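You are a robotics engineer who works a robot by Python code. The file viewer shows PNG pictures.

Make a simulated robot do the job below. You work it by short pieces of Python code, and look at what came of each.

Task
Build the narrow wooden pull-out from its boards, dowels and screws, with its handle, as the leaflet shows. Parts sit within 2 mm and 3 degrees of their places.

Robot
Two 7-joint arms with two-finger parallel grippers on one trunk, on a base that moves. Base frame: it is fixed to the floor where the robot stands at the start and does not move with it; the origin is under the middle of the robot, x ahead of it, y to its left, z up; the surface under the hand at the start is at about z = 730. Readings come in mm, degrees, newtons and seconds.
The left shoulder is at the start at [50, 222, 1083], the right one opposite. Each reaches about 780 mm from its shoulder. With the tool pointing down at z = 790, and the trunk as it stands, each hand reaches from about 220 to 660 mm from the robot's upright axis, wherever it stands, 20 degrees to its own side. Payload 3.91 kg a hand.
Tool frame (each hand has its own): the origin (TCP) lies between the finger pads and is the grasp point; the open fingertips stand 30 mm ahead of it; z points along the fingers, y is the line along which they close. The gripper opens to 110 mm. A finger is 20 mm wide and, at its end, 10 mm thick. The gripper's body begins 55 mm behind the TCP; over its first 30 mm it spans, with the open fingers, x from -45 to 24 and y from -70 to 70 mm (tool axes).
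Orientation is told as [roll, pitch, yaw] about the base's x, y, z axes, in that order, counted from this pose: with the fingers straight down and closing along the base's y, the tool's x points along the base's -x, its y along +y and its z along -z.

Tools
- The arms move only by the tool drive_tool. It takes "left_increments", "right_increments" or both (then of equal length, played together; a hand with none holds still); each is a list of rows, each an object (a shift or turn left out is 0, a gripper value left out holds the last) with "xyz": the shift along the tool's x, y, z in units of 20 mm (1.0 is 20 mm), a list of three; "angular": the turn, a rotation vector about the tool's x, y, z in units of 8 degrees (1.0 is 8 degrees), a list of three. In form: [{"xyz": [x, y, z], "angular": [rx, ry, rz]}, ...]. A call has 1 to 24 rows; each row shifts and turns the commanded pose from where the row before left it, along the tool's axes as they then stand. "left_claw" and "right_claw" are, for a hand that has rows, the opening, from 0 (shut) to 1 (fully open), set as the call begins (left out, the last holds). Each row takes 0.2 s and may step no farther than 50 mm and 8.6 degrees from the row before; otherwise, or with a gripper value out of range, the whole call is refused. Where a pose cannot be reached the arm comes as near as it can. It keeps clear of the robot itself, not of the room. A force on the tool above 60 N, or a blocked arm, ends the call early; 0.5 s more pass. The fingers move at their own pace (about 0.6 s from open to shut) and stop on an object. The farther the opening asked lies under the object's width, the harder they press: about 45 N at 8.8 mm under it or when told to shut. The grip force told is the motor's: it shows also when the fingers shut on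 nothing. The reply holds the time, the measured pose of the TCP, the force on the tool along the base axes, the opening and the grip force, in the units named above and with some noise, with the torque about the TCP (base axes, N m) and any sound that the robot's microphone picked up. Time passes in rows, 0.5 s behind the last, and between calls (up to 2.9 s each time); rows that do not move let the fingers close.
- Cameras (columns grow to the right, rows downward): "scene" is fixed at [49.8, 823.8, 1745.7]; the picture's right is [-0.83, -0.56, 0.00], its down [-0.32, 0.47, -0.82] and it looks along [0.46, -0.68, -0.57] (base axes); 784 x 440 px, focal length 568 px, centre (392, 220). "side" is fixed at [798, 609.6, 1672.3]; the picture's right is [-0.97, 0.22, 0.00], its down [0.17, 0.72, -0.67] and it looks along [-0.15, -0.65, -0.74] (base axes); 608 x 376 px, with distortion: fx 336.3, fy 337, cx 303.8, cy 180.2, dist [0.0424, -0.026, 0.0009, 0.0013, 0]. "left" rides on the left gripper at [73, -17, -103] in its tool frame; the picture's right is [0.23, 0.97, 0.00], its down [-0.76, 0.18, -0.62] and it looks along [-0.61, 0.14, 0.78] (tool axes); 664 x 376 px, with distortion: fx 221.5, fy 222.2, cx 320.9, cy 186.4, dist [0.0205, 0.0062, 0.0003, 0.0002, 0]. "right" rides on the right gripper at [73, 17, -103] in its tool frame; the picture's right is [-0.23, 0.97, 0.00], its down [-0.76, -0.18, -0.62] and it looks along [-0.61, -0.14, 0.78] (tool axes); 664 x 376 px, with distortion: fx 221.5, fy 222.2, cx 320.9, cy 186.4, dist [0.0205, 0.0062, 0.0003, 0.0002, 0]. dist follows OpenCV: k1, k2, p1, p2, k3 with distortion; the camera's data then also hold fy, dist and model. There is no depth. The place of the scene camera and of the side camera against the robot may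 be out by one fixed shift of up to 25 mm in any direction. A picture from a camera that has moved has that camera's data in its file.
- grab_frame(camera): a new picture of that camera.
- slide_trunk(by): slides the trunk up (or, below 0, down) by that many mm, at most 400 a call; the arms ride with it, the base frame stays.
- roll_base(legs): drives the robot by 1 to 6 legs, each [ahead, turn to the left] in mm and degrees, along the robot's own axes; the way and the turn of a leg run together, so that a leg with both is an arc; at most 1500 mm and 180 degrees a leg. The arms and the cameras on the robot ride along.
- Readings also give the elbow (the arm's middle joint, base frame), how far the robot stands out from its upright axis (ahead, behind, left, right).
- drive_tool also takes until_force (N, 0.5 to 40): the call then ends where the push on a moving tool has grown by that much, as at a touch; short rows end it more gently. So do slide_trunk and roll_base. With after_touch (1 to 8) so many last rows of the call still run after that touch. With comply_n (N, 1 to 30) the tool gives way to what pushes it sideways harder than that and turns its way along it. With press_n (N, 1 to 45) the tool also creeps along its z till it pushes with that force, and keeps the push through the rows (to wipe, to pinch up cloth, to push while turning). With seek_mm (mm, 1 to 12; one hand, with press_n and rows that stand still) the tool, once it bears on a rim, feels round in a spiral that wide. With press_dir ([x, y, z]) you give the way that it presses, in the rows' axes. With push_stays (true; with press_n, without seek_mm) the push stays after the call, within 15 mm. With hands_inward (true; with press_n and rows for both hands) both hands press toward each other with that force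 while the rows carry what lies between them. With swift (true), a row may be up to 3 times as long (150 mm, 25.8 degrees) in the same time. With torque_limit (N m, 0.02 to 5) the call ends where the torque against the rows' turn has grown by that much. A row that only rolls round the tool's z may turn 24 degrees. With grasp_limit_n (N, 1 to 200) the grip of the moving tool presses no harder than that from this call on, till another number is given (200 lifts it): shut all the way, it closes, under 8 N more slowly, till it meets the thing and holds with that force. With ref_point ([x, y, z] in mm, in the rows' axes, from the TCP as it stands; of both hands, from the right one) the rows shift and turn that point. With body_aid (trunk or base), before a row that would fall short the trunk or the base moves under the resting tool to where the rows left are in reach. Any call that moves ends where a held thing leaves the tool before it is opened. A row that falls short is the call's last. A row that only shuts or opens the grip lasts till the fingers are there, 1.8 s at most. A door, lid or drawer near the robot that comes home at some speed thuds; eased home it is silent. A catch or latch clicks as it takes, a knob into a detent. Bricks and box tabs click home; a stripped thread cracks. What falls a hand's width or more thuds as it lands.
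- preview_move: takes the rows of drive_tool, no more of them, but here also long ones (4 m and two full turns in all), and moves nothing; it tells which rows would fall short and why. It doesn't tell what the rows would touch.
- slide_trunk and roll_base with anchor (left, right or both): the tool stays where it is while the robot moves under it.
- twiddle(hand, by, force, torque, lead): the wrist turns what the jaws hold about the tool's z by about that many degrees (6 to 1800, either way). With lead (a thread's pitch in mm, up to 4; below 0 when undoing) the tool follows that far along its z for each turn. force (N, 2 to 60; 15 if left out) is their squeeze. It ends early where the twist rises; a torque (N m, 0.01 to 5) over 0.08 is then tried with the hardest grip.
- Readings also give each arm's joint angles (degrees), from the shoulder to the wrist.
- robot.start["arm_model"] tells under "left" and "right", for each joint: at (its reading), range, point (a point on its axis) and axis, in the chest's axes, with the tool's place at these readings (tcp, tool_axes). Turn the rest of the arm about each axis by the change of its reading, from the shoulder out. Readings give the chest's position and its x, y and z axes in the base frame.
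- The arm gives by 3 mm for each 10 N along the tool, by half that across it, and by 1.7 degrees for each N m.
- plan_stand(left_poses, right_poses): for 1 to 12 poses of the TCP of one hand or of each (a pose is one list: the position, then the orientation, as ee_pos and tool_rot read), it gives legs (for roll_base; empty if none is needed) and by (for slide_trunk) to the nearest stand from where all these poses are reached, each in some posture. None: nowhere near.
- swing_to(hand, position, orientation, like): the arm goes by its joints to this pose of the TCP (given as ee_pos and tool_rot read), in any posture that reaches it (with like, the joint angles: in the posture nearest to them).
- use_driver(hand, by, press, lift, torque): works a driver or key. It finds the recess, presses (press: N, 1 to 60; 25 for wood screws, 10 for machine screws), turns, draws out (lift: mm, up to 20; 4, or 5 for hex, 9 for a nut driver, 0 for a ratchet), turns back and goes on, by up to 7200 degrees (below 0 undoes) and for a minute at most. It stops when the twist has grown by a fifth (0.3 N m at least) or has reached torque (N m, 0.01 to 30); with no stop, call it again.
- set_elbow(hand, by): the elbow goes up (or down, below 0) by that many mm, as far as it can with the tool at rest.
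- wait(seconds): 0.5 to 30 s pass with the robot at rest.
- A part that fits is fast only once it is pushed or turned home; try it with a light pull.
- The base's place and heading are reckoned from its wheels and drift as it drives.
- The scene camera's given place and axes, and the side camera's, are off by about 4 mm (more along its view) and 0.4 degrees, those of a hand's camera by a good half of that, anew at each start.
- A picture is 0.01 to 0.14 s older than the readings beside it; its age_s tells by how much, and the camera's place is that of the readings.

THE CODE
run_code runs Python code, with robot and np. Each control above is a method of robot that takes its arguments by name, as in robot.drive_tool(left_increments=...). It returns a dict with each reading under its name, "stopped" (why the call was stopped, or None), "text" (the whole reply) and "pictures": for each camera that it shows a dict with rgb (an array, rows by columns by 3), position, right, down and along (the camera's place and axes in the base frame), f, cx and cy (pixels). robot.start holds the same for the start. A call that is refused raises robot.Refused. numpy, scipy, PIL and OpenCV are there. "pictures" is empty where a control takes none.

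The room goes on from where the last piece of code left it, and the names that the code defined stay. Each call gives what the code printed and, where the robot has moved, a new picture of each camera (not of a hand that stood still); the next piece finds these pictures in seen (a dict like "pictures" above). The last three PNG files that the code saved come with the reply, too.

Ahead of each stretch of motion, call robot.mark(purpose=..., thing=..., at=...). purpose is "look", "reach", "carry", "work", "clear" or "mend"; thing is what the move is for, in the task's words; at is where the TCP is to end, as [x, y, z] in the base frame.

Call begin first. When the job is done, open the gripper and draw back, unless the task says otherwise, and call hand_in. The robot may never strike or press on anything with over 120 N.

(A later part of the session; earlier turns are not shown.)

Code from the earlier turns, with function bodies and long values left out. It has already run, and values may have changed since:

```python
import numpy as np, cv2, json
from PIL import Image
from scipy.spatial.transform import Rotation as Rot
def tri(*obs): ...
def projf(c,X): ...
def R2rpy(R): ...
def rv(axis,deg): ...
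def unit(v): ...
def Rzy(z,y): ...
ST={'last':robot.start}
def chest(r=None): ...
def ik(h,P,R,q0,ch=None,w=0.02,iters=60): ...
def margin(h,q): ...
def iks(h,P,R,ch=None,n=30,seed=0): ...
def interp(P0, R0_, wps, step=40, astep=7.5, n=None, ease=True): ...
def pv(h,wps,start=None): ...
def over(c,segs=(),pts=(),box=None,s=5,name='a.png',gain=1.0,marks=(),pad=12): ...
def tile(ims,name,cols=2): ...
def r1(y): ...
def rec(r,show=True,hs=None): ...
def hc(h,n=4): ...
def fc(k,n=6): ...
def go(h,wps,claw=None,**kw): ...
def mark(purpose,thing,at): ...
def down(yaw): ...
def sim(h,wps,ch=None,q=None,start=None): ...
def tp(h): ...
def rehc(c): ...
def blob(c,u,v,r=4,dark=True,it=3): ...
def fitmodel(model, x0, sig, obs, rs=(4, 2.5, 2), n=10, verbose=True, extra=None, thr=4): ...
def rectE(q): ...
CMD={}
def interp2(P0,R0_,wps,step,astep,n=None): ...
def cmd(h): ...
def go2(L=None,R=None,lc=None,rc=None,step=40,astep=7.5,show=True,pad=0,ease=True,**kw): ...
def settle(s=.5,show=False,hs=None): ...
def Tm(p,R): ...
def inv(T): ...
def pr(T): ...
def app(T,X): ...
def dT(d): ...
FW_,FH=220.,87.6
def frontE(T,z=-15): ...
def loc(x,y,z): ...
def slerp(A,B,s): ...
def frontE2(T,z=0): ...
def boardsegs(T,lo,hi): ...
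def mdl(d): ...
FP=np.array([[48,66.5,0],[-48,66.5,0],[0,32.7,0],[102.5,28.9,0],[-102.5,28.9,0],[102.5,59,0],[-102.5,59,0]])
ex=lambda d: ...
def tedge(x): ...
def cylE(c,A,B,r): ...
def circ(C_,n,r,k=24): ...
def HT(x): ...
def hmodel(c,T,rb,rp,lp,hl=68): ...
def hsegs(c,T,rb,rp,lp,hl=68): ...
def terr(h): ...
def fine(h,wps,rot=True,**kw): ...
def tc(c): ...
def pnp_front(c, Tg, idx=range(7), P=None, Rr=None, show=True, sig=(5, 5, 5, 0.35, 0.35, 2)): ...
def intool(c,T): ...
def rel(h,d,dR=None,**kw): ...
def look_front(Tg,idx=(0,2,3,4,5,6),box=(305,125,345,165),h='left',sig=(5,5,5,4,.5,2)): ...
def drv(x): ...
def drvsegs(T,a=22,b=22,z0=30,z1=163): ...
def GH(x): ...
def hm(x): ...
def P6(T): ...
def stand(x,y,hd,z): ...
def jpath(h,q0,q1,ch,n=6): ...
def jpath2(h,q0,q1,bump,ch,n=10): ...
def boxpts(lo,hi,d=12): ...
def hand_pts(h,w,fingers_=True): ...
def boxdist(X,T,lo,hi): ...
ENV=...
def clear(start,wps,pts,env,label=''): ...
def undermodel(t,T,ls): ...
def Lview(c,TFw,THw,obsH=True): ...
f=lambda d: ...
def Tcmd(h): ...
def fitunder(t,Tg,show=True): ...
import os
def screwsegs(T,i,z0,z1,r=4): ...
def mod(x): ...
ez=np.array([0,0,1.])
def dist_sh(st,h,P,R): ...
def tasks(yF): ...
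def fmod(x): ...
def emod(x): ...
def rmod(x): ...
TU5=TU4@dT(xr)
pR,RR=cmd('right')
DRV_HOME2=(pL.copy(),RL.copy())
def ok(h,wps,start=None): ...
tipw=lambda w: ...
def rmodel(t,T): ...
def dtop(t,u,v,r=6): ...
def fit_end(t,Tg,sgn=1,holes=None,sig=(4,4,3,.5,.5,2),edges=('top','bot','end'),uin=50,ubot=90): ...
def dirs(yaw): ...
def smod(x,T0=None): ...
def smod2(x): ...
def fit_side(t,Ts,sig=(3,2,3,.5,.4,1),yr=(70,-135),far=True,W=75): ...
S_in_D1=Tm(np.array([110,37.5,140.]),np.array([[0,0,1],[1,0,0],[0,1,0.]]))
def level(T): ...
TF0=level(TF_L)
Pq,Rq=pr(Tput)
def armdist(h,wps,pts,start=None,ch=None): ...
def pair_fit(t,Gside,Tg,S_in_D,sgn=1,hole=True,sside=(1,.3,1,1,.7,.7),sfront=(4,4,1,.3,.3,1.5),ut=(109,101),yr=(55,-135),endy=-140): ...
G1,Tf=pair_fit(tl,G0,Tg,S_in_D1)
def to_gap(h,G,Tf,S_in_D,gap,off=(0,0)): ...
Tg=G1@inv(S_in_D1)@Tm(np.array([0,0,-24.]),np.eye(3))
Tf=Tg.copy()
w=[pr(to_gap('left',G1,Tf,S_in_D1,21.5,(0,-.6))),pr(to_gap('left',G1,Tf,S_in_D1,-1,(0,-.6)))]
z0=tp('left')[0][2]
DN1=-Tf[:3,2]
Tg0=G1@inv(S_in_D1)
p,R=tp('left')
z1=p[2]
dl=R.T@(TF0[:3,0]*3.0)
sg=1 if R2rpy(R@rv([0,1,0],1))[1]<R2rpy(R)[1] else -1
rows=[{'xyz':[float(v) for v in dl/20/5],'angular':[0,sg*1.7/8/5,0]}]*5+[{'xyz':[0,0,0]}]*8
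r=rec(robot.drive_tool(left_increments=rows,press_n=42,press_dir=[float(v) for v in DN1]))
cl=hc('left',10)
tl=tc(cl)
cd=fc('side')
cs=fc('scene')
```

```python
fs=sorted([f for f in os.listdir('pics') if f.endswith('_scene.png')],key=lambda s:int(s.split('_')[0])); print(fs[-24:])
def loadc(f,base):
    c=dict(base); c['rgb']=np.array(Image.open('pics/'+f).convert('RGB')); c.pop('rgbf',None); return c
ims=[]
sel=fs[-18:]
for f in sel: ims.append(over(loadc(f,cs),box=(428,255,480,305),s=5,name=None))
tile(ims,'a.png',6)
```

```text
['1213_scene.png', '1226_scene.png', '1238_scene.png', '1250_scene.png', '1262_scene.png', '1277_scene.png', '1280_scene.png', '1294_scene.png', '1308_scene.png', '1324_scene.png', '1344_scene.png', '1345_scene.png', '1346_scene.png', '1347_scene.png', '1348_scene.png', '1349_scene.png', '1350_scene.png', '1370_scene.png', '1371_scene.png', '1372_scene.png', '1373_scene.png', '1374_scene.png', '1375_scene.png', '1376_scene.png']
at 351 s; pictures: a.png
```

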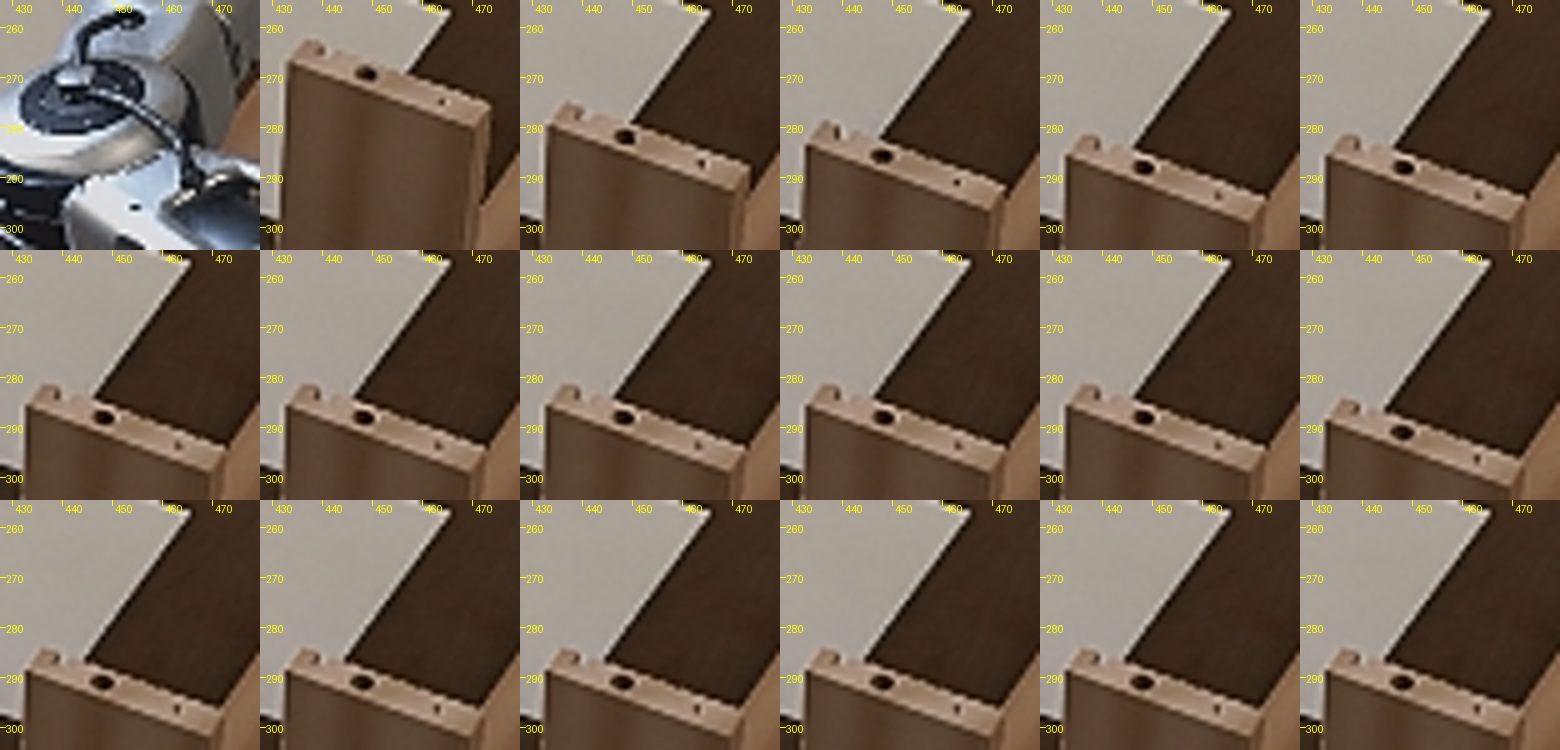

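```python
fd=sorted([f for f in os.listdir('pics') if f.endswith('_side.png')],key=lambda s:int(s.split('_')[0])); print(fd[-20:])
def near(fl,n): return min(fl,key=lambda f:abs(int(f.split('_')[0])-n))
X0=app(TF0,[102.5,29.05,280])
res=[]
for lab,n,g,(u,v) in (('49',1294,49,(449,269.3)),('24',1308,24,(449,281.7)),('15',1324,15,(448.2,285.7)),('p1',1344,8,(448.3,288)),('now',1376,2,(448,291))):
    a=loadc(near(fs,n),cs); b=loadc(near(fd,n),cd)
    if lab=='now': a,b=cs,cd
    ua=blob(a,u,v,2); ub0=projf(cd,X0+[0,0,g])[0]
    res.append((lab,a,b,ua,ub0))
tile([over(b,box=(390,158,430,190),s=9,name=None,marks=[ub0]) for lab,a,b,ua,ub0 in res],'a.png',5)
print([(l,ua.round(2),ub.round(1)) for l,a,b,ua,ub in res])
```

```text
['1262_side.png', '1277_side.png', '1280_side.png', '1294_side.png', '1308_side.png', '1324_side.png', '1338_side.png', '1339_side.png', '1340_side.png', '1341_side.png', '1342_side.png', '1343_side.png', '1350_side.png', '1364_side.png', '1365_side.png', '1366_side.png', '1367_side.png', '1368_side.png', '1369_side.png', '1376_side.png']
[('49', array([449.09, 269.28]), array([409.5, 166. ])), ('24', array([448.77, 282.03]), array([407.1, 173.1])), ('15', array([448.18, 285.78]), array([406.3, 175.6])), ('p1', array([448.37, 288.06]), array([405.6, 177.5])), ('now', array([448.25, 291.02]), array([405.1, 179.1]))]
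at 351 s; pictures: a.png
```

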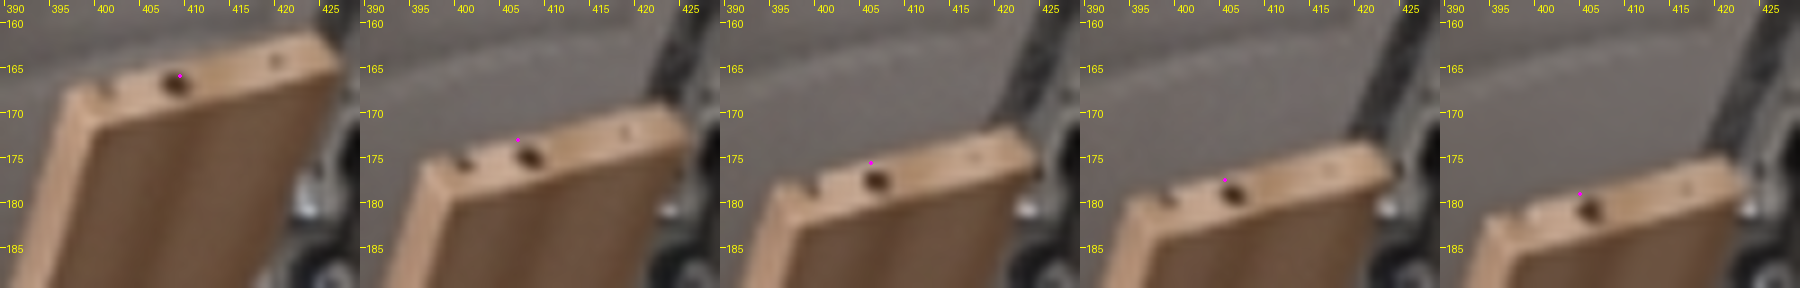

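```python
Xs=[]
for (lab,a,b,ua,ub0),g in zip(res,((409,167),(408.3,175),(407,177.6),(406.5,179.2),(406,180.9))):
    ub=blob(b,*g,2); X,e=tri((a,*ua),(b,*ub)); Xs.append(X); print(lab,ub.round(2),X.round(1),e)
print((np.array(Xs)-Xs[1]+[0,0,24]).round(1))
# the front's own holes in the same cameras
for i in (2,4,6):
    ua=projf(cs,app(TF0,FP[i]))[0]; ub=projf(cd,app(TF0,FP[i]))[0]; print(i,ua.round(1),ub.round(1))
tile([over(cs,segs=boardsegs(TF0,(-110,0,-15),(110,FH,0)),pts=app(TF0,FP),box=(425,315,510,415),s=8,name=None),over(cd,segs=boardsegs(TF0,(-110,0,-15),(110,FH,0)),pts=app(TF0,FP),box=(340,175,420,255),s=10,name=None)],'a.png')
```

```text
49 [408.94 166.88] [ 411.   115.3 1074. ] [0.2, 0.2]
24 [408.36 175.09] [ 407.9  119.2 1048.2] [0.3, 0.3]
15 [406.84 177.6 ] [ 409.   118.2 1038.2] [0.5, 0.5]
p1 [406.53 179.25] [ 408.4  118.3 1032.5] [0.2, 0.2]
now [406.24 181.04] [ 407.9  118.8 1026.1] [0.3, 0.3]
[[ 3.1 -3.9 49.8]
 [ 0.   0.  24. ]
 [ 1.1 -0.9 14. ]
 [ 0.6 -0.9  8.3]
 [ 0.  -0.4  1.9]]
2 [465.1 357.3] [372.1 214. ]
4 [481.8 328.2] [358.8 191.8]
6 [493.6 332.9] [366.6 189.9]
at 351 s; pictures: a.png
```

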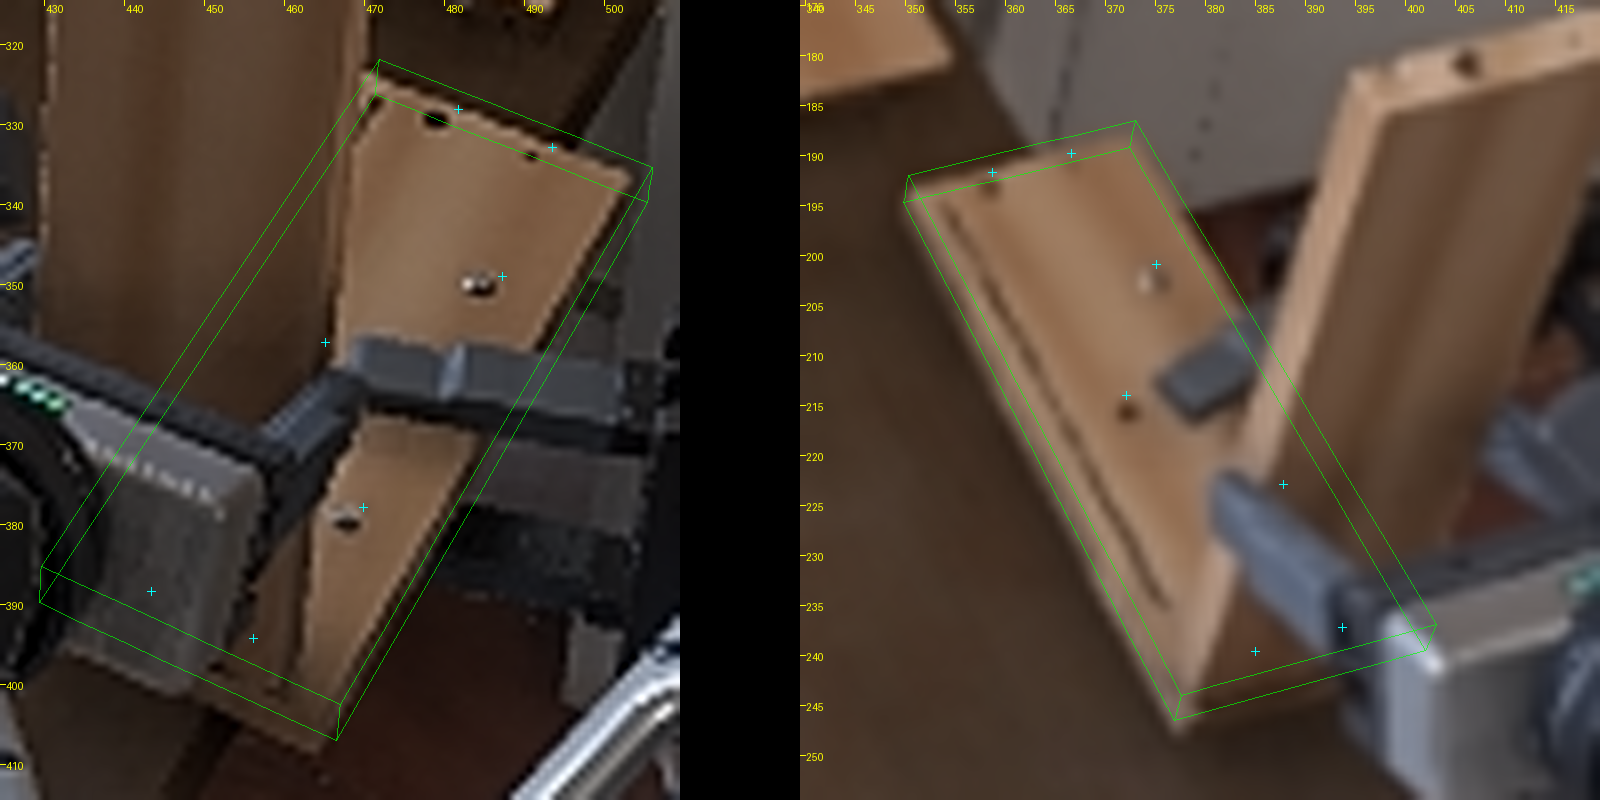

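```python
p,R=tp('left')
dl=R.T@(-TF0[:3,0]*3.0+ez*10.5)
rows=[{'xyz':[float(v) for v in dl/20/7],'angular':[0,-sg*1.2/8/7,0]}]*7+[{'xyz':[0,0,0]}]*3
mark('work','light pull on the first side',p+[0,0,1])
r=rec(robot.drive_tool(left_increments=rows,until_force=39)); CMD.pop('left',None); print(r.get('left_mean force'))
```

```text
t=353.4 stopped=None
  L p=[396.8 137.9 866. ] rpy=[-0.4 62.4 94.3] F=[-0.5, 0.4, 4.7] T=[-0.23, -0.07, 0.02] w=74.6 g=44.8 q=[82, 124, -110, 134, 147, -33, 91] el=[200, 495, 1069]
  R p=[369.8   5.1 720.7] rpy=[ 90.4   0.  -69.8] F=[-0.8, 1.5, -1.6] T=[0.06, 0.09, 0.02] w=50.4 g=44.7 q=[29, 8, -91, 85, -83, -29, -154] el=[-8, -257, 793]
  | stops so far: 1
[-0.28, 1.39, 5.44]
at 354 s; pictures: scene, side
```

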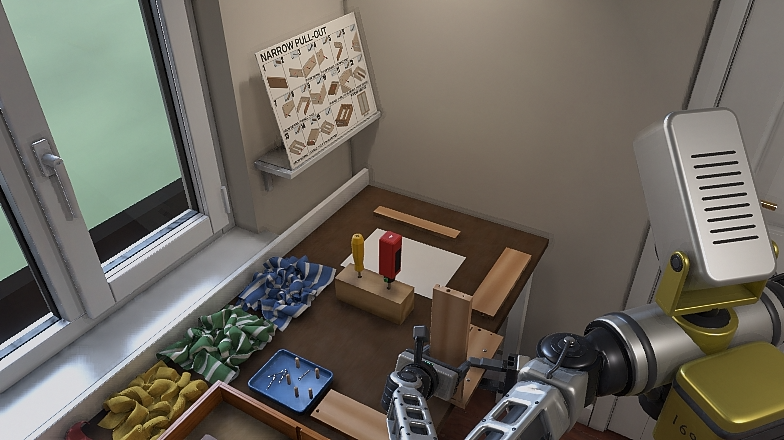

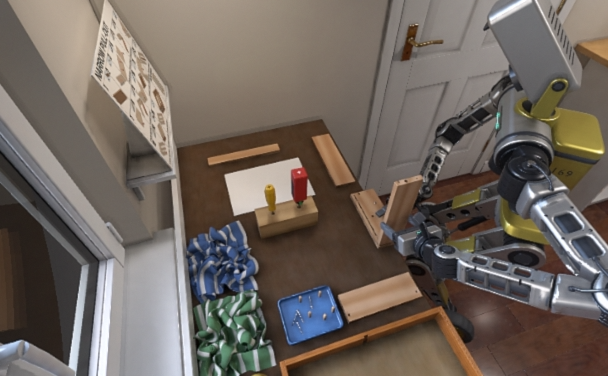

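```python
p,R=tp('left'); dl=R.T@(ez*3.4)
r=rec(robot.drive_tool(left_increments=[{'xyz':[float(v) for v in dl/20/2]}]*2+[{'xyz':[0,0,0]}]*3)); print(r.get('left_mean force'))
r=rec(robot.drive_tool(left_increments=[{'xyz':[0,0,0]}],left_claw=.92),hs=['left']); CMD.pop('left',None)
p,R=cmd('left'); R=Rq
edge=app(TF0,[102.5,29.05,282]); Pe=edge-R@np.array([-10,0,30.])
w=[(np.array([p[0],p[1],Pe[2]+20]),R)]
print(Pe,ok('left',w+[(Pe-[0,0,15],R)]))
mark('reach','top end of the first side',Pe)
r=go('left',w,step=35)
cl=hc('left',8); tl=tc(cl); Tg=intool(cl,TF0)
over(tl,segs=boardsegs(Tg,(95,0,0),(110,75,282)),box=(230,100,430,250),s=5,name='a.png')
```

```text
t=356.6 stopped=None
  L p=[396.6 137.2 866.8] rpy=[ 0.3 61.9 94.8] F=[-0.6, 0.1, -1.8] T=[-0.27, -0.28, 0.02] w=74.6 g=44.7 q=[82, 123, -109, 134, 147, -33, 92] el=[200, 495, 1069]
  R p=[370.1   4.9 720.7] rpy=[ 90.5   0.1 -69.8] F=[-0.6, 0.3, -0.2] T=[0.08, 0.09, -0.05] w=50.4 g=45.1 q=[29, 8, -91, 85, -83, -29, -154] el=[-7, -259, 792]
  | stops so far: 1
[0.2, 0.29, -2.24]
t=357.5 stopped=None
  L p=[395.9 136.2 866.8] rpy=[ 0.1 61.6 94.6] F=[-0.5, -0.8, -0.2] T=[-0.04, 0.01, 0.0] w=101.8 g=0.2 q=[81, 123, -109, 134, 146, -33, 93] el=[197, 495, 1069]
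  | stops so far: 1
[ 406.27  133.47 1049.25] True
t=359.6 stopped=None
  L p=[ 395.6  138.9 1070.8] rpy=[ 0.1 61.7 94.1] F=[0.6, 0.5, 0.5] T=[0.01, 0.03, 0.01] w=101.8 g=0.1 q=[83, 126, -61, 133, 151, -57, 133] el=[180, 496, 1080]
  | stops so far: 1
  err left [ 0.35 -2.72 -1.56] 0.19
at 360 s; pictures: scene, left, side, a.png
```

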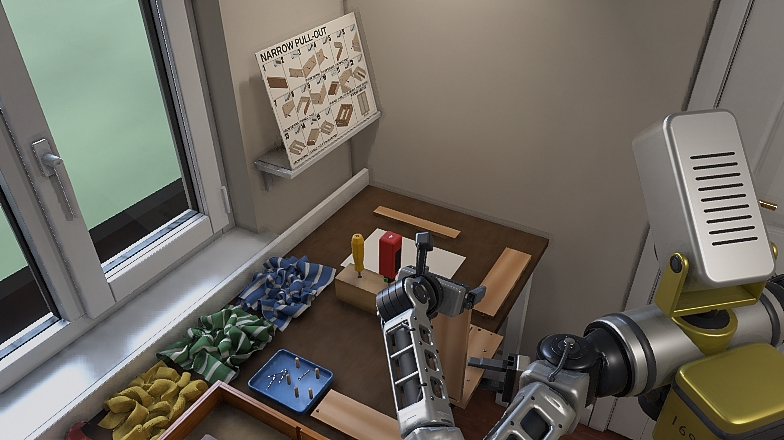

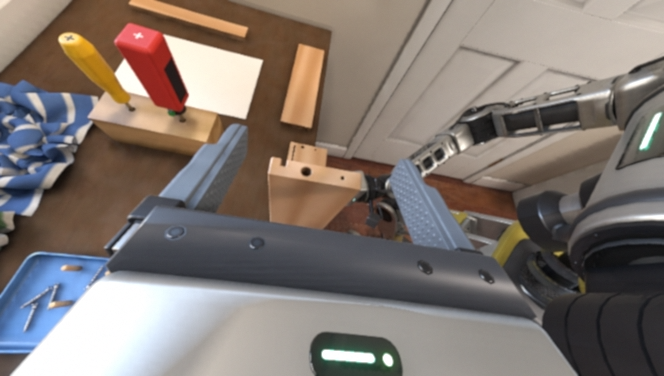

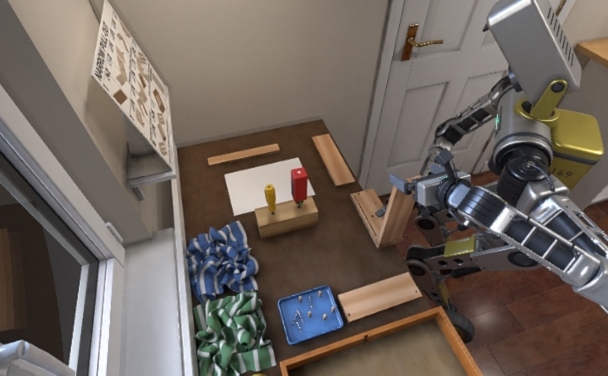

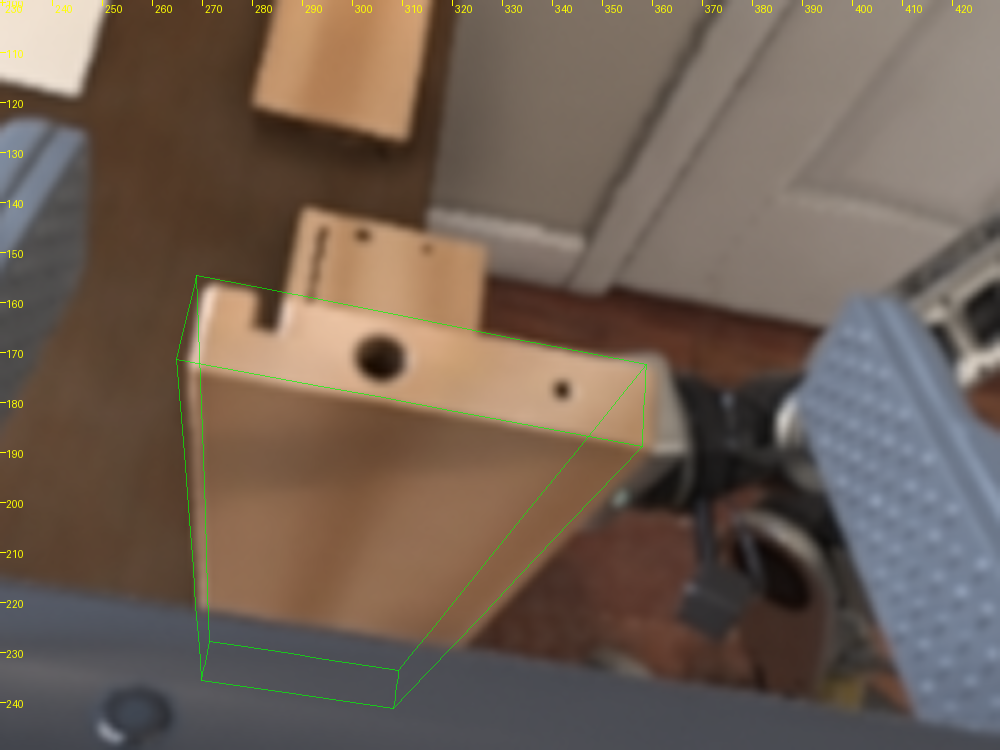

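```python
def topfit(t,Tg,sgn=1,Z=280,sig=(4,4,2,.3,.3,2),edges=(0,1,2,3),holes=True):
    C=Tm(np.array([102.5*sgn,37.5,Z]),np.eye(3))
    def m(x):
        T=Tg@C@dT(x); return rectE(app(T,[[7.5,-37.5,0],[7.5,37.5,0],[-7.5,37.5,0],[-7.5,-37.5,0]]))
    HP=np.array([[0,29.05-37.5,0],[0,59.1-37.5,0]])
    hb=np.array([blob(t,*projf(t,app(Tg@C,HP[0]))[0],8),blob(t,*projf(t,app(Tg@C,HP[1]))[0],5)]) if holes else None
    x=fitmodel(m,np.zeros(6),sig,[(t,k,(.05,.95) if k!=2 else(.05,.7)) for k in edges],rs=(4,2.5,2),extra=(lambda x:((projf(t,app(Tg@C@dT(x),HP))-hb)/.2).ravel()) if holes else None,thr=3)
    return Tg@C@dT(x)@inv(C)
Tg=Tg@Tm(np.array([0,0,2.]),np.eye(3)); Tt=topfit(tl,Tg,edges=(0,2,3))
Tf=fit_end(tl,intool(cl,TF0),sgn=-1,uin=70,ubot=70,holes=(),sig=(4,4,1,.3,.3,2))
print('top hole in front frame',app(inv(Tf)@Tt,[102.5,29.05,280]).round(1),'twist',np.degrees(Rot.from_matrix((inv(Tf)@Tt)[:3,:3]).as_rotvec()).round(2))
hT=app(Tt,[102.5,29.05,280]); up=Tt[:3,2]; p,R=cmd('left')
d=hT-np.array([-10,0,30.]); print(d)
w=[(p+R@(d+up*14),R),(p+R@(d+up*3),R)]; assert ok('left',w+[(p+R@(d-up*15),R)])
r=rec(robot.drive_tool(left_increments=[{'xyz':[0,0,0]}],left_claw=.03),False)
r=go('left',w,step=8)
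mark('work','first side pushed home',w[-1][0]-[0,0,5])
z1=tp('left')[0][2]; dl=R.T@(TF0[:3,0]*2.5)
rows=[{'xyz':[0,0,0]}]*2+[{'xyz':[float(v) for v in dl/20/5],'angular':[0,sg*1.2/8/5,0]}]*5+[{'xyz':[0,0,0]}]*9
r=rec(robot.drive_tool(left_increments=rows,press_n=45,press_dir=[float(v) for v in -up])); CMD.pop('left',None)
print('sank',z1-tp('left')[0][2],r.get('left_mean force'))
cd=fc('side'); cs=fc('scene')
tile([over(cd,box=(365,215,415,255),s=15,name=None,gain=1.5),over(cs,box=(420,375,480,415),s=15,name=None,gain=1.5)],'a.png')
```

```text
fit [0.81 1.69 0.28 0.05 0.01 1.08] [(0, 10, 0.02, 0.13), (2, 10, 0.08, 0.41), (3, 10, -0.02, 0.06)]
fit [ 1.3   2.07  0.41  0.02  0.05 -0.22] [('top', 10, -0.14, 0.16), ('bot', 10, 0.12, 0.05), ('end', 10, 0.0, 0.13)]
top hole in front frame [101.8  29.2 281.9] twist [ 0.03 -0.04  1.3 ]
[-16.13  -8.67  14.59]
t=364.7 stopped=None
  L p=[ 404.3  133.6 1052.2] rpy=[-0.3 61.8 93.8] F=[-0.9, 0.0, 0.7] T=[-0.01, 0.01, 0.03] w=2.7 g=0.1 q=[82, 125, -65, 133, 149, -54, 130] el=[185, 495, 1079]
  | stops so far: 1
  err left [ 0.65 -1.98 -1.01] 0.17
t=368.2 stopped=None
  L p=[ 406.3  136.8 1046.7] rpy=[-3.  64.  92.4] F=[-0.2, -1.0, 45.7] T=[-1.01, -0.34, -0.03] w=2.7 g=0.0 q=[84, 127, -68, 134, 150, -52, 127] el=[180, 492, 1077]
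  R p=[369.    4.3 720.7] rpy=[ 90.3   0.1 -69.9] F=[3.2, 1.8, -1.7] T=[0.02, 0.16, -0.05] w=50.4 g=44.7 q=[29, 8, -90, 85, -82, -29, -156] el=[-5, -260, 791]
  | stops so far: 1
sank 5.507464619952998 [-0.47, -1.02, 44.39]
at 370 s; pictures: scene, left, side, a.png
```

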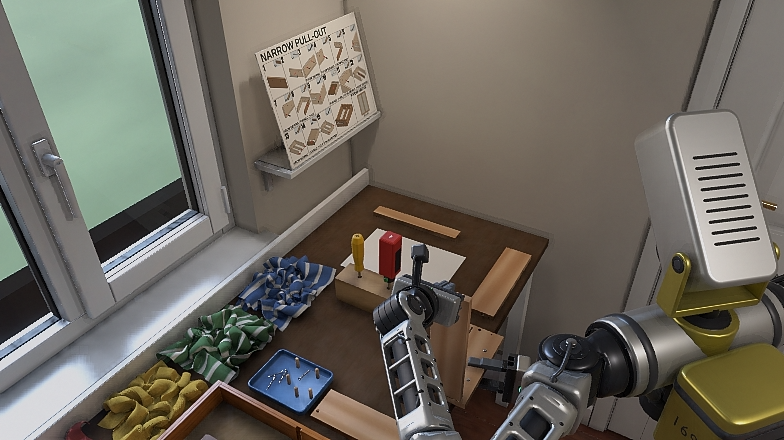

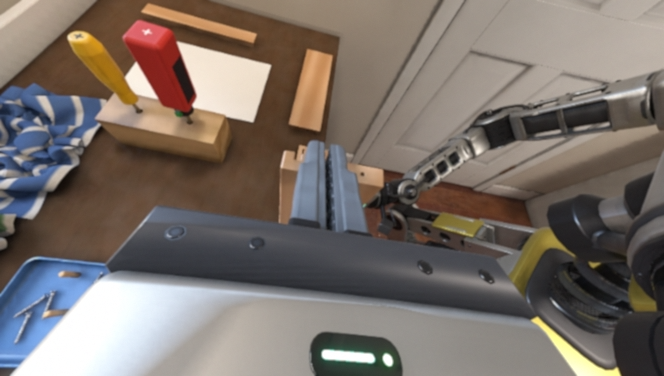

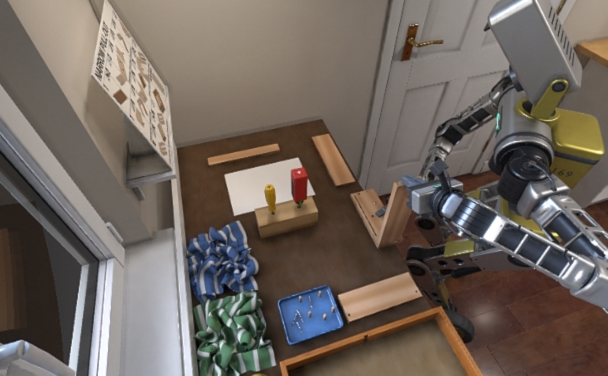

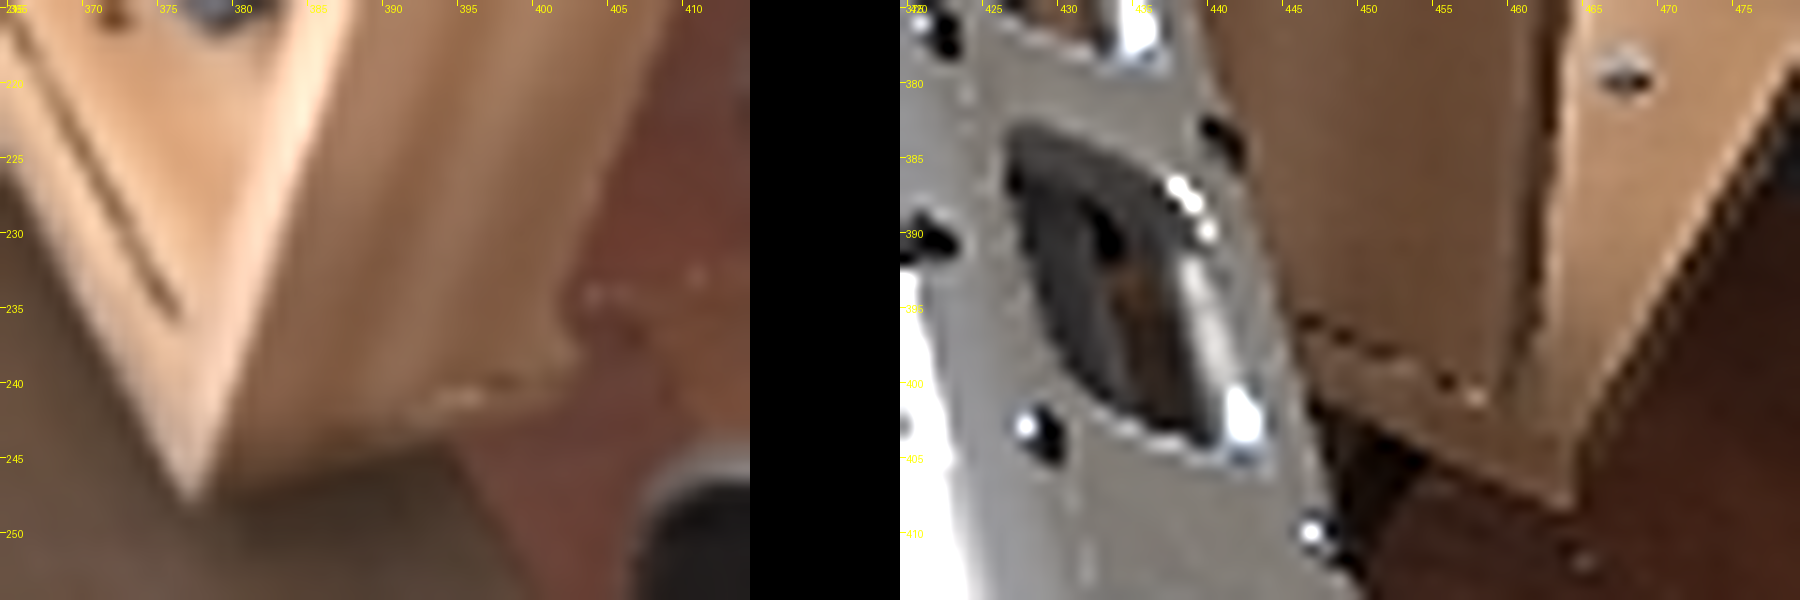

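```python
p,R=tp('left'); CMD.pop('left',None)
mark('clear','first side board',p+[0,60,30])
dl=R.T@(ez*16-TF0[:3,0]*2.5)
r=rec(robot.drive_tool(left_increments=[{'xyz':[float(v) for v in dl/20/2]}]*2+[{'xyz':[float(v) for v in R.T@np.array([0,20,10.])/20]}]*2,left_claw=.13),hs=['left'])
cd=fc('side'); cs=fc('scene'); cl=hc('left',8); tl=tc(cl)
Tg=intool(cl,TF0); over(tl,segs=boardsegs(Tg,(95,0,0),(110,75,280)),box=(230,60,430,220),s=5,name='a.png')
tile([over(cs,box=(428,270,480,310),s=12,name=None),over(cd,box=(390,165,430,195),s=15,name=None)],'b.png')
```

```text
t=370.9 stopped=None
  L p=[ 406.7  170.2 1066.9] rpy=[-0.1 60.7 94.1] F=[-0.2, 0.6, -0.3] T=[0.04, -0.02, -0.01] w=14.7 g=0.2 q=[88, 128, -65, 128, 150, -64, 130] el=[169, 499, 1068]
  | stops so far: 1
at 373 s; pictures: scene, left, side, a.png, b.png
```

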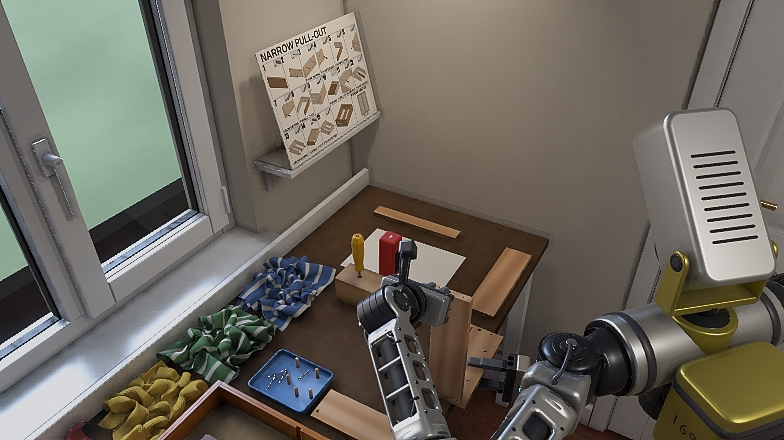

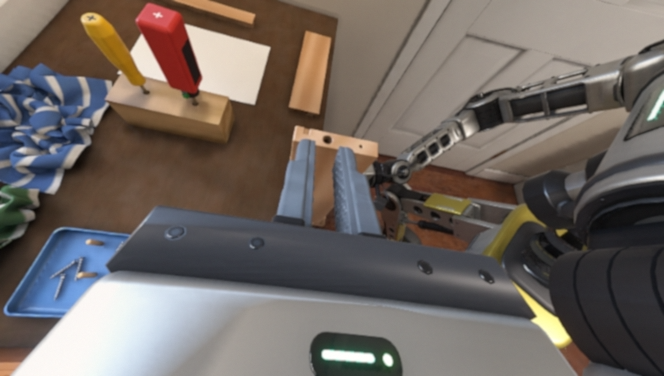

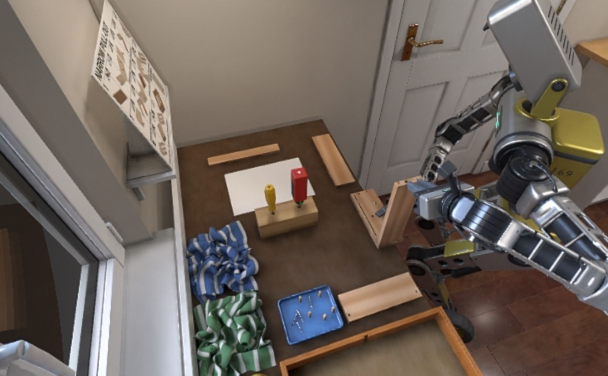

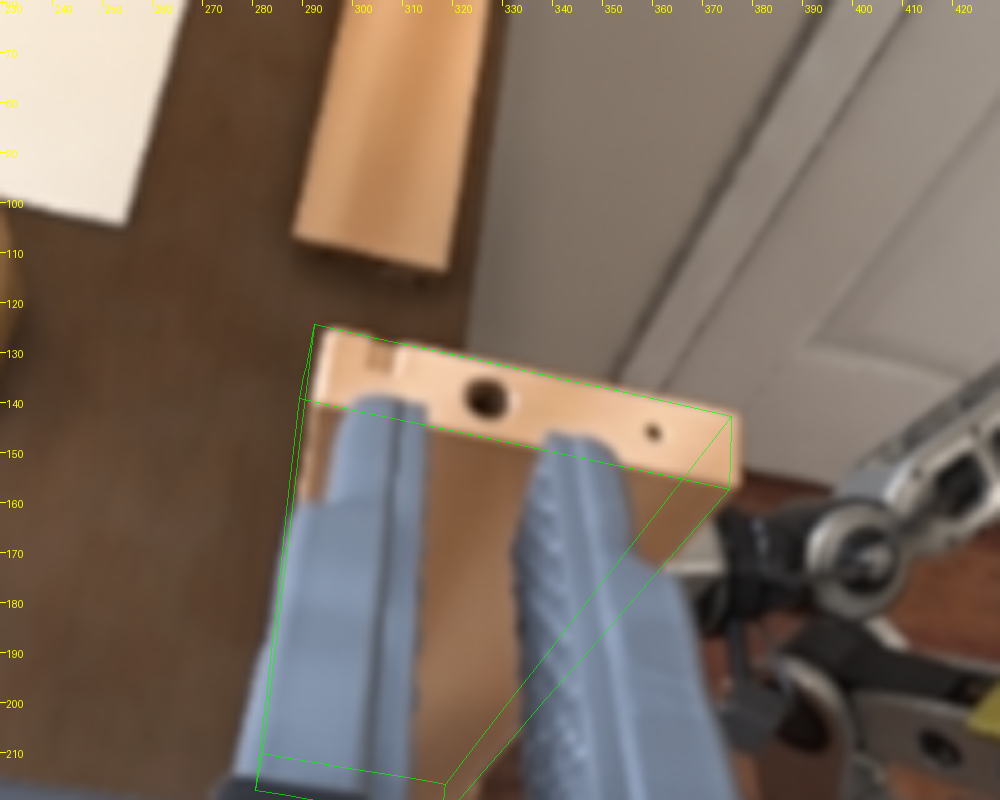

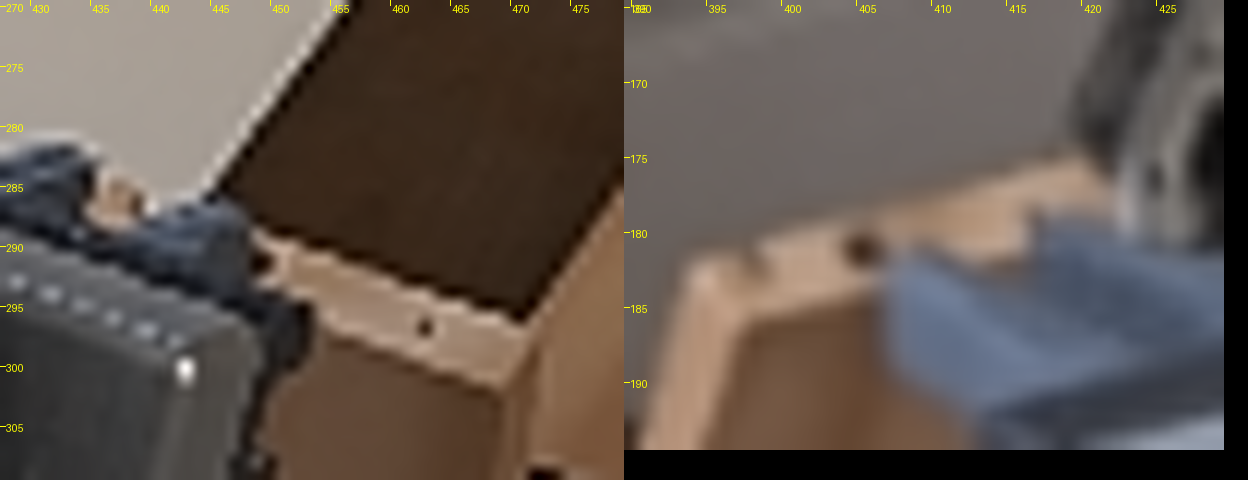

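```python
CMD.clear(); p,R=cmd('left')
def rotpath(R0_,R1_,ref,ss):
    # rotation from R0_ to R1_ the way round whose world axis agrees with ref
    v=Rot.from_matrix(R1_@R0_.T).as_rotvec(); a=np.degrees(np.linalg.norm(v)); ax=unit(v)
    if ax@np.array(ref,float)<0: ax=-ax; a=360-a
    return [rv(ax,a*s)@R0_ for s in ss]
Rw=down(-92.5); Rs=rotpath(R,Rw,[0,0,-1],[.12,.45,.8,1])
wl=[(np.array([455,225,1065.]),Rs[0]),(np.array([560,255,1000.]),Rs[1]),(np.array([650,248,900.]),Rs[2]),(np.array([684.7,238.5,812.]),Rs[3])]
sim('left',wl); print(pv('left',wl+[(np.array([684.7,238.5,763.]),Rw)]))
E2={k:v for k,v in ENV.items() if k in('table','block','yellow','red','frame','back','tray')}; E2['side1']=(TF0,(95,0,0),(110,75,280))
clear((p,R),wl,hand_pts('left',15),E2,'hand')
# flip
cr=hc('right',8); tr=tc(cr); G_F=intool(cr,Tm(pR,RR)@TU5)
xr=fitmodel(lambda x:rmodel(tr,G_F@dT(x)),np.zeros(6),(3,3,3,.5,.5,1.5),[(tr,k,(.05,.6)) for k in('e0','e1','b0','b1')]+[(tr,k,(.05,.95)) for k in('p0','p1')],rs=(4,3,2),thr=2)
G_F=G_F@dT(xr); print(G_F.round(2),app(G_F,[0,66.3,-25.5]),inv(G_F)[:3,3])
def flipped(scr,hd,u=102.5,gap=0):
    Y=-np.array([np.cos(np.radians(hd)),np.sin(np.radians(hd)),0]); Z=-ez; R_=np.stack([np.cross(Y,Z),Y,Z],1)
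    return Tm(np.array([scr[0],scr[1],729+280+gap])-R_@np.array([u,59.1,0]),R_)
TFl=flipped((470,45),86); Tr=TFl@inv(G_F); print(P6(Tr),Tr[:3,2])
for zc in(1130,1180,1230):
    S=(chest()[0]*[1,1,0]+[0,0,zc],chest()[1]); print(zc)
    print(' R',[(round(m),q.round().astype(int).tolist(),e.round().tolist()) for m,q,e in iks('right',*pr(Tr),S,12)[:3]])
    print(' Ldrv',[(round(m),q.round().astype(int).tolist(),e.round().tolist()) for m,q,e in iks('left',np.array([470,45,1222.]),down(-87),S,12)[:3]])
```

```text
sim left q [-63. 119.  27.  59. 123. -66. -72.] err 0.0 minmargin 2 elbow [ 428.  317. 1108.] y 309.0 496.0 zmin 1055.0
every row is in reach
  clear hand {'table': (53, [685, 238, 812]), 'tray': (33, [685, 238, 812]), 'side1': (35, [407, 170, 1067])}
fit [ 1.69  3.11  1.79 -1.74 -0.54  0.68] [('e0', 9, -0.28, 0.93), ('e1', 10, 0.17, 0.24), ('b0', 9, -0.21, 0.19), ('b1', 8, 0.14, 0.09), ('p0', 10, 0.16, 0.1), ('p1', 10, -0.15, 0.06)]
[[  0.97   0.26   0.   -15.76]
 [  0.    -0.02   1.    27.07]
 [  0.26  -0.97  -0.02  72.85]
 [  0.     0.     0.     1.  ]] [ 1.28 -0.02  9.43] [ -3.67  75.08 -25.26]
[362.9751481629744, 36.4626447179902, 1034.2563877649372, -91.3987459887704, -0.08103637403311086, 161.07201979677137] [0.32 0.95 0.02]
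1130
 R [(29, [54, 6, -70, 96, -59, 33, 28], [78.0, -313.0, 961.0]), (2, [22, -21, -32, 96, 76, -76, -144], [54.0, -133.0, 881.0]), (2, [22, -21, -32, 96, 76, -76, -144], [54.0, -133.0, 881.0])]
 Ldrv [(7, [-28, 133, 56, 89, -52, 107, 165], [371.0, 298.0, 1314.0]), (3, [163, -20, 143, 89, -154, -89, -84], [183.0, 70.0, 1398.0]), (3, [-36, 130, 69, 89, -57, 112, 169], [390.0, 295.0, 1292.0])]
1180
 R [(29, [49, 6, -71, 91, -55, 35, 17], [64.0, -303.0, 988.0]), (2, [16, -21, -31, 91, 76, -78, -154], [35.0, -119.0, 921.0]), (2, [16, -21, -31, 91, 76, -78, -154], [35.0, -119.0, 921.0])]
 Ldrv [(4, [-30, 129, 54, 97, -55, 101, 168], [380.0, 311.0, 1347.0]), (3, [-13, 144, 24, 97, 142, -86, -26], [318.0, 291.0, 1415.0]), (2, [-35, 126, 62, 97, -58, 104, 170], [391.0, 311.0, 1331.0])]
1230
 R [(29, [48, 6, -77, 85, -43, 35, 2], [60.0, -301.0, 1032.0]), (2, [13, -21, -28, 85, 76, -79, -163], [22.0, -110.0, 966.0]), (2, [13, -21, -28, 85, 76, -79, -163], [22.0, -110.0, 966.0])]
 Ldrv [(4, [-14, 143, 20, 104, 139, -78, -25], [327.0, 291.0, 1459.0]), (2, [-32, 125, 51, 104, -58, 94, 170], [387.0, 320.0, 1380.0]), (2, [-33, 125, 52, 104, -59, 95, 170], [389.0, 320.0, 1377.0])]
at 376 s; pictures: scene, side
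```

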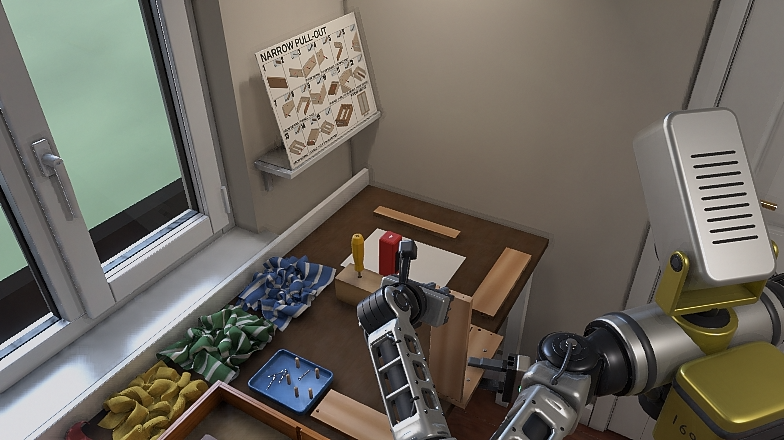

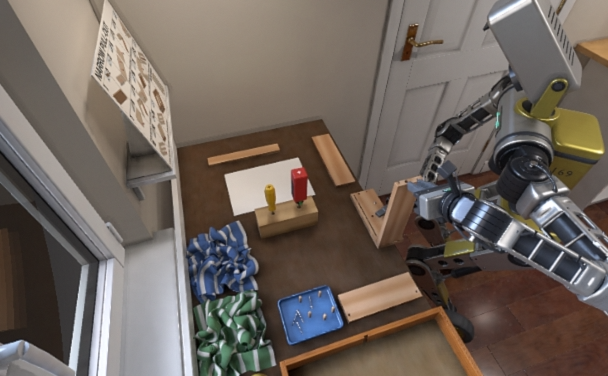

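```python
a_=np.radians(15.3); G_F=inv(Tm(np.array([-3.7,76.3,-25.5]),Rzy([np.sin(a_),-np.cos(a_),0],[0,0,1])))
print(G_F.round(2))
import io,contextlib
def simq(h,wps,S,q,start):
    q=np.array(q,float); worst=0;mm=999;els=[]
    for P_,R_ in interp(*start,wps,40,8):
        q,e,a,pts=ik(h,P_,R_,q,S); worst=max(worst,e+a*3); els.append(pts[3]); 
    return q,worst,margin(h,q).min(),np.array(els)
qd=np.array([92,35,-86,50,87,-95,-36.])
for st in[(-15,52.7,-37.2),(36,24,-19)]:
  for zc in(1200,1238):
    S=stand(*st,zc); q0,e,a,_=ik('left',*DRV_HOME2,qd,S); print(st,zc,'pick',q0.round(),round(e))
    for scr in[(470,-20),(500,-60),(530,-40),(540,-90),(560,-130),(560,20)]:
        w=[(DRV_HOME2[0]+[0,0,90],DRV_HOME2[1]),(np.array([620,scr[1]+60,1240.]),down(-87)),(np.array([*scr,1235.]),down(-87))]
        q,e,m,els=simq('left',w,S,q0,DRV_HOME2)
        Tr=flipped(scr,86)@inv(G_F); qr,er,ar,_=ik('right',*pr(Tr),[48,6,-77,85,-43,35,2],S)
        print('   ',scr,'L',q.round().astype(int),round(e,1),round(m),'| R',qr.round().astype(int),round(er))
```

```text
[[  0.96   0.26   0.   -16.56]
 [  0.     0.     1.    25.5 ]
 [  0.26  -0.96  -0.    74.57]
 [  0.     0.     0.     1.  ]]
(-15, 52.7, -37.2) 1200 pick [ 78.  32. -88.  45.  86. -80. -38.] 0
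    (470, -20) L [ 123   46  -93   90  114 -110   -2] 0.0 5 | R [ 53  15 -74  89 -40  40   6] 0
    (500, -60) L [ 118   38  -91   77  109 -111   -7] 0.0 4 | R [ 55  13 -70  78 -38  49   3] 0
    (530, -40) L [ 119   40  -93   73  107 -111  -14] 0.0 4 | R [ 56   6 -70  70 -38  50   2] 0
    (540, -90) L [ 115   29  -90   59  103 -112  -17] 0.0 3 | R [ 58   7 -67  62 -36  59  -1] 0
    (560, -130) L [ 113   17  -89   39   98 -112  -26] 0.0 3 | R [ 62   3 -65  48 -34  68  -4] 0
    (560, 20) L [ 124   47 -100   73  108 -111  -22] 0.0 4 | R [ 57  -6 -71  60 -39  48   1] 0
(-15, 52.7, -37.2) 1238 pick [ 75.  29. -88.  39.  86. -76. -40.] 0
    (470, -20) L [ 111   48  -83   95  107 -111    1] 0.0 4 | R [ 48  13 -74  84 -41  43   0] 0
    (500, -60) L [ 108   40  -81   82  102 -112   -4] 0.0 3 | R [ 51  11 -70  73 -38  52  -2] 0
    (530, -40) L [ 108   42  -83   78  100 -112  -11] 0.0 3 | R [ 53   4 -70  64 -38  53  -4] 0
    (540, -90) L [ 106   32  -80   66   96 -112  -14] 0.0 3 | R [ 55   5 -67  56 -36  62  -6] 0
    (560, -130) L [ 107   21  -82   48   92 -111  -22] 0.0 4 | R [ 59   0 -65  40 -35  72 -10] 0
    (560, 20) L [ 113   51  -88   79  101 -111  -19] 0.0 4 | R [ 53  -8 -71  54 -39  51  -5] 0
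(36, 24, -19) 1200 pick [ 79.   9. -89.  37.  84. -81. -40.] 0
    (470, -20) L [ 115   26  -81   87  112 -110   -2] 0.0 5 | R [ 44  41 -73 119 -45  18   8] 0
    (500, -60) L [ 113   17  -81   72  107 -111   -8] 0.0 4 | R [ 43  42 -66 112 -39  28   5] 0
    (530, -40) L [ 113   19  -83   68  106 -111  -15] 0.0 4 | R [ 46  36 -68 105 -40  28   6] 0
    (540, -90) L [ 112    8  -81   53  101 -112  -19] 0.0 3 | R [ 45  39 -63 101 -36  37   3] 0
    (560, -130) L [ 113   -7  -82   27   96 -112  -31] 6.0 3 | R [ 46  40 -60  94 -33  45   1] 0
    (560, 20) L [ 115   28  -87   70  106 -111  -22] 0.0 4 | R [ 51  24 -73  98 -44  23   9] 0
(36, 24, -19) 1238 pick [ 76.   6. -90.  30.  84. -77. -44.] 0
    (470, -20) L [ 106   28  -76   92  106 -110    1] 0.0 5 | R [ 37  39 -70 114 -43  22   1] 0
    (500, -60) L [ 106   19  -77   78  102 -110   -5] 0.0 5 | R [ 37  40 -65 107 -38  31  -2] 0
    (530, -40) L [ 106   21  -78   74  100 -111  -12] 0.0 4 | R [ 41  34 -66 101 -40  31   0] 0
    (540, -90) L [ 106   11  -79   60   97 -110  -16] 0.0 5 | R [ 41  37 -62  97 -35  40  -3] 0
    (560, -130) L [ 107   -1  -81   39   94 -109  -25] 0.0 6 | R [ 42  38 -60  89 -33  47  -5] 0
    (560, 20) L [ 106   30  -79   76   99 -112  -19] 0.0 3 | R [ 45  22 -71  93 -43  26   2] 0
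at 376 s; pictures: none, as the robot has not moved
```

```python
mark('reach','wood screw in the tray',[684.7,238.5,763])
assert ok('left',wl)
r=go('left',wl,claw=.125,step=36,astep=8)
cl=hc('left',10); tl=tc(cl); LW1=cl
over(tl,box=(280,90,380,180),s=10,name='a.png',gain=1.1)
cd=fc('side'); cs=fc('scene'); print(tri((cs,*blob(cs,448.2,291.5,2)),(cd,*blob(cd,405.6,181.2,2))))
```

```text
t=383.9 stopped=None
  L p=[683.9 239.9 811. ] rpy=[  0.   -0.3 -92.3] F=[-0.2, -0.3, -0.5] T=[0.01, -0.01, 0.01] w=13.7 g=0.1 q=[101, 68, -120, 59, 104, -75, -68] el=[420, 339, 1067]
  | stops so far: 1
  err left [ 0.79 -1.37  1.03] 0.37
(array([ 408.03,  117.09, 1023.9 ]), [0.5, 0.5])
at 387 s; pictures: scene, left, side, a.png
```

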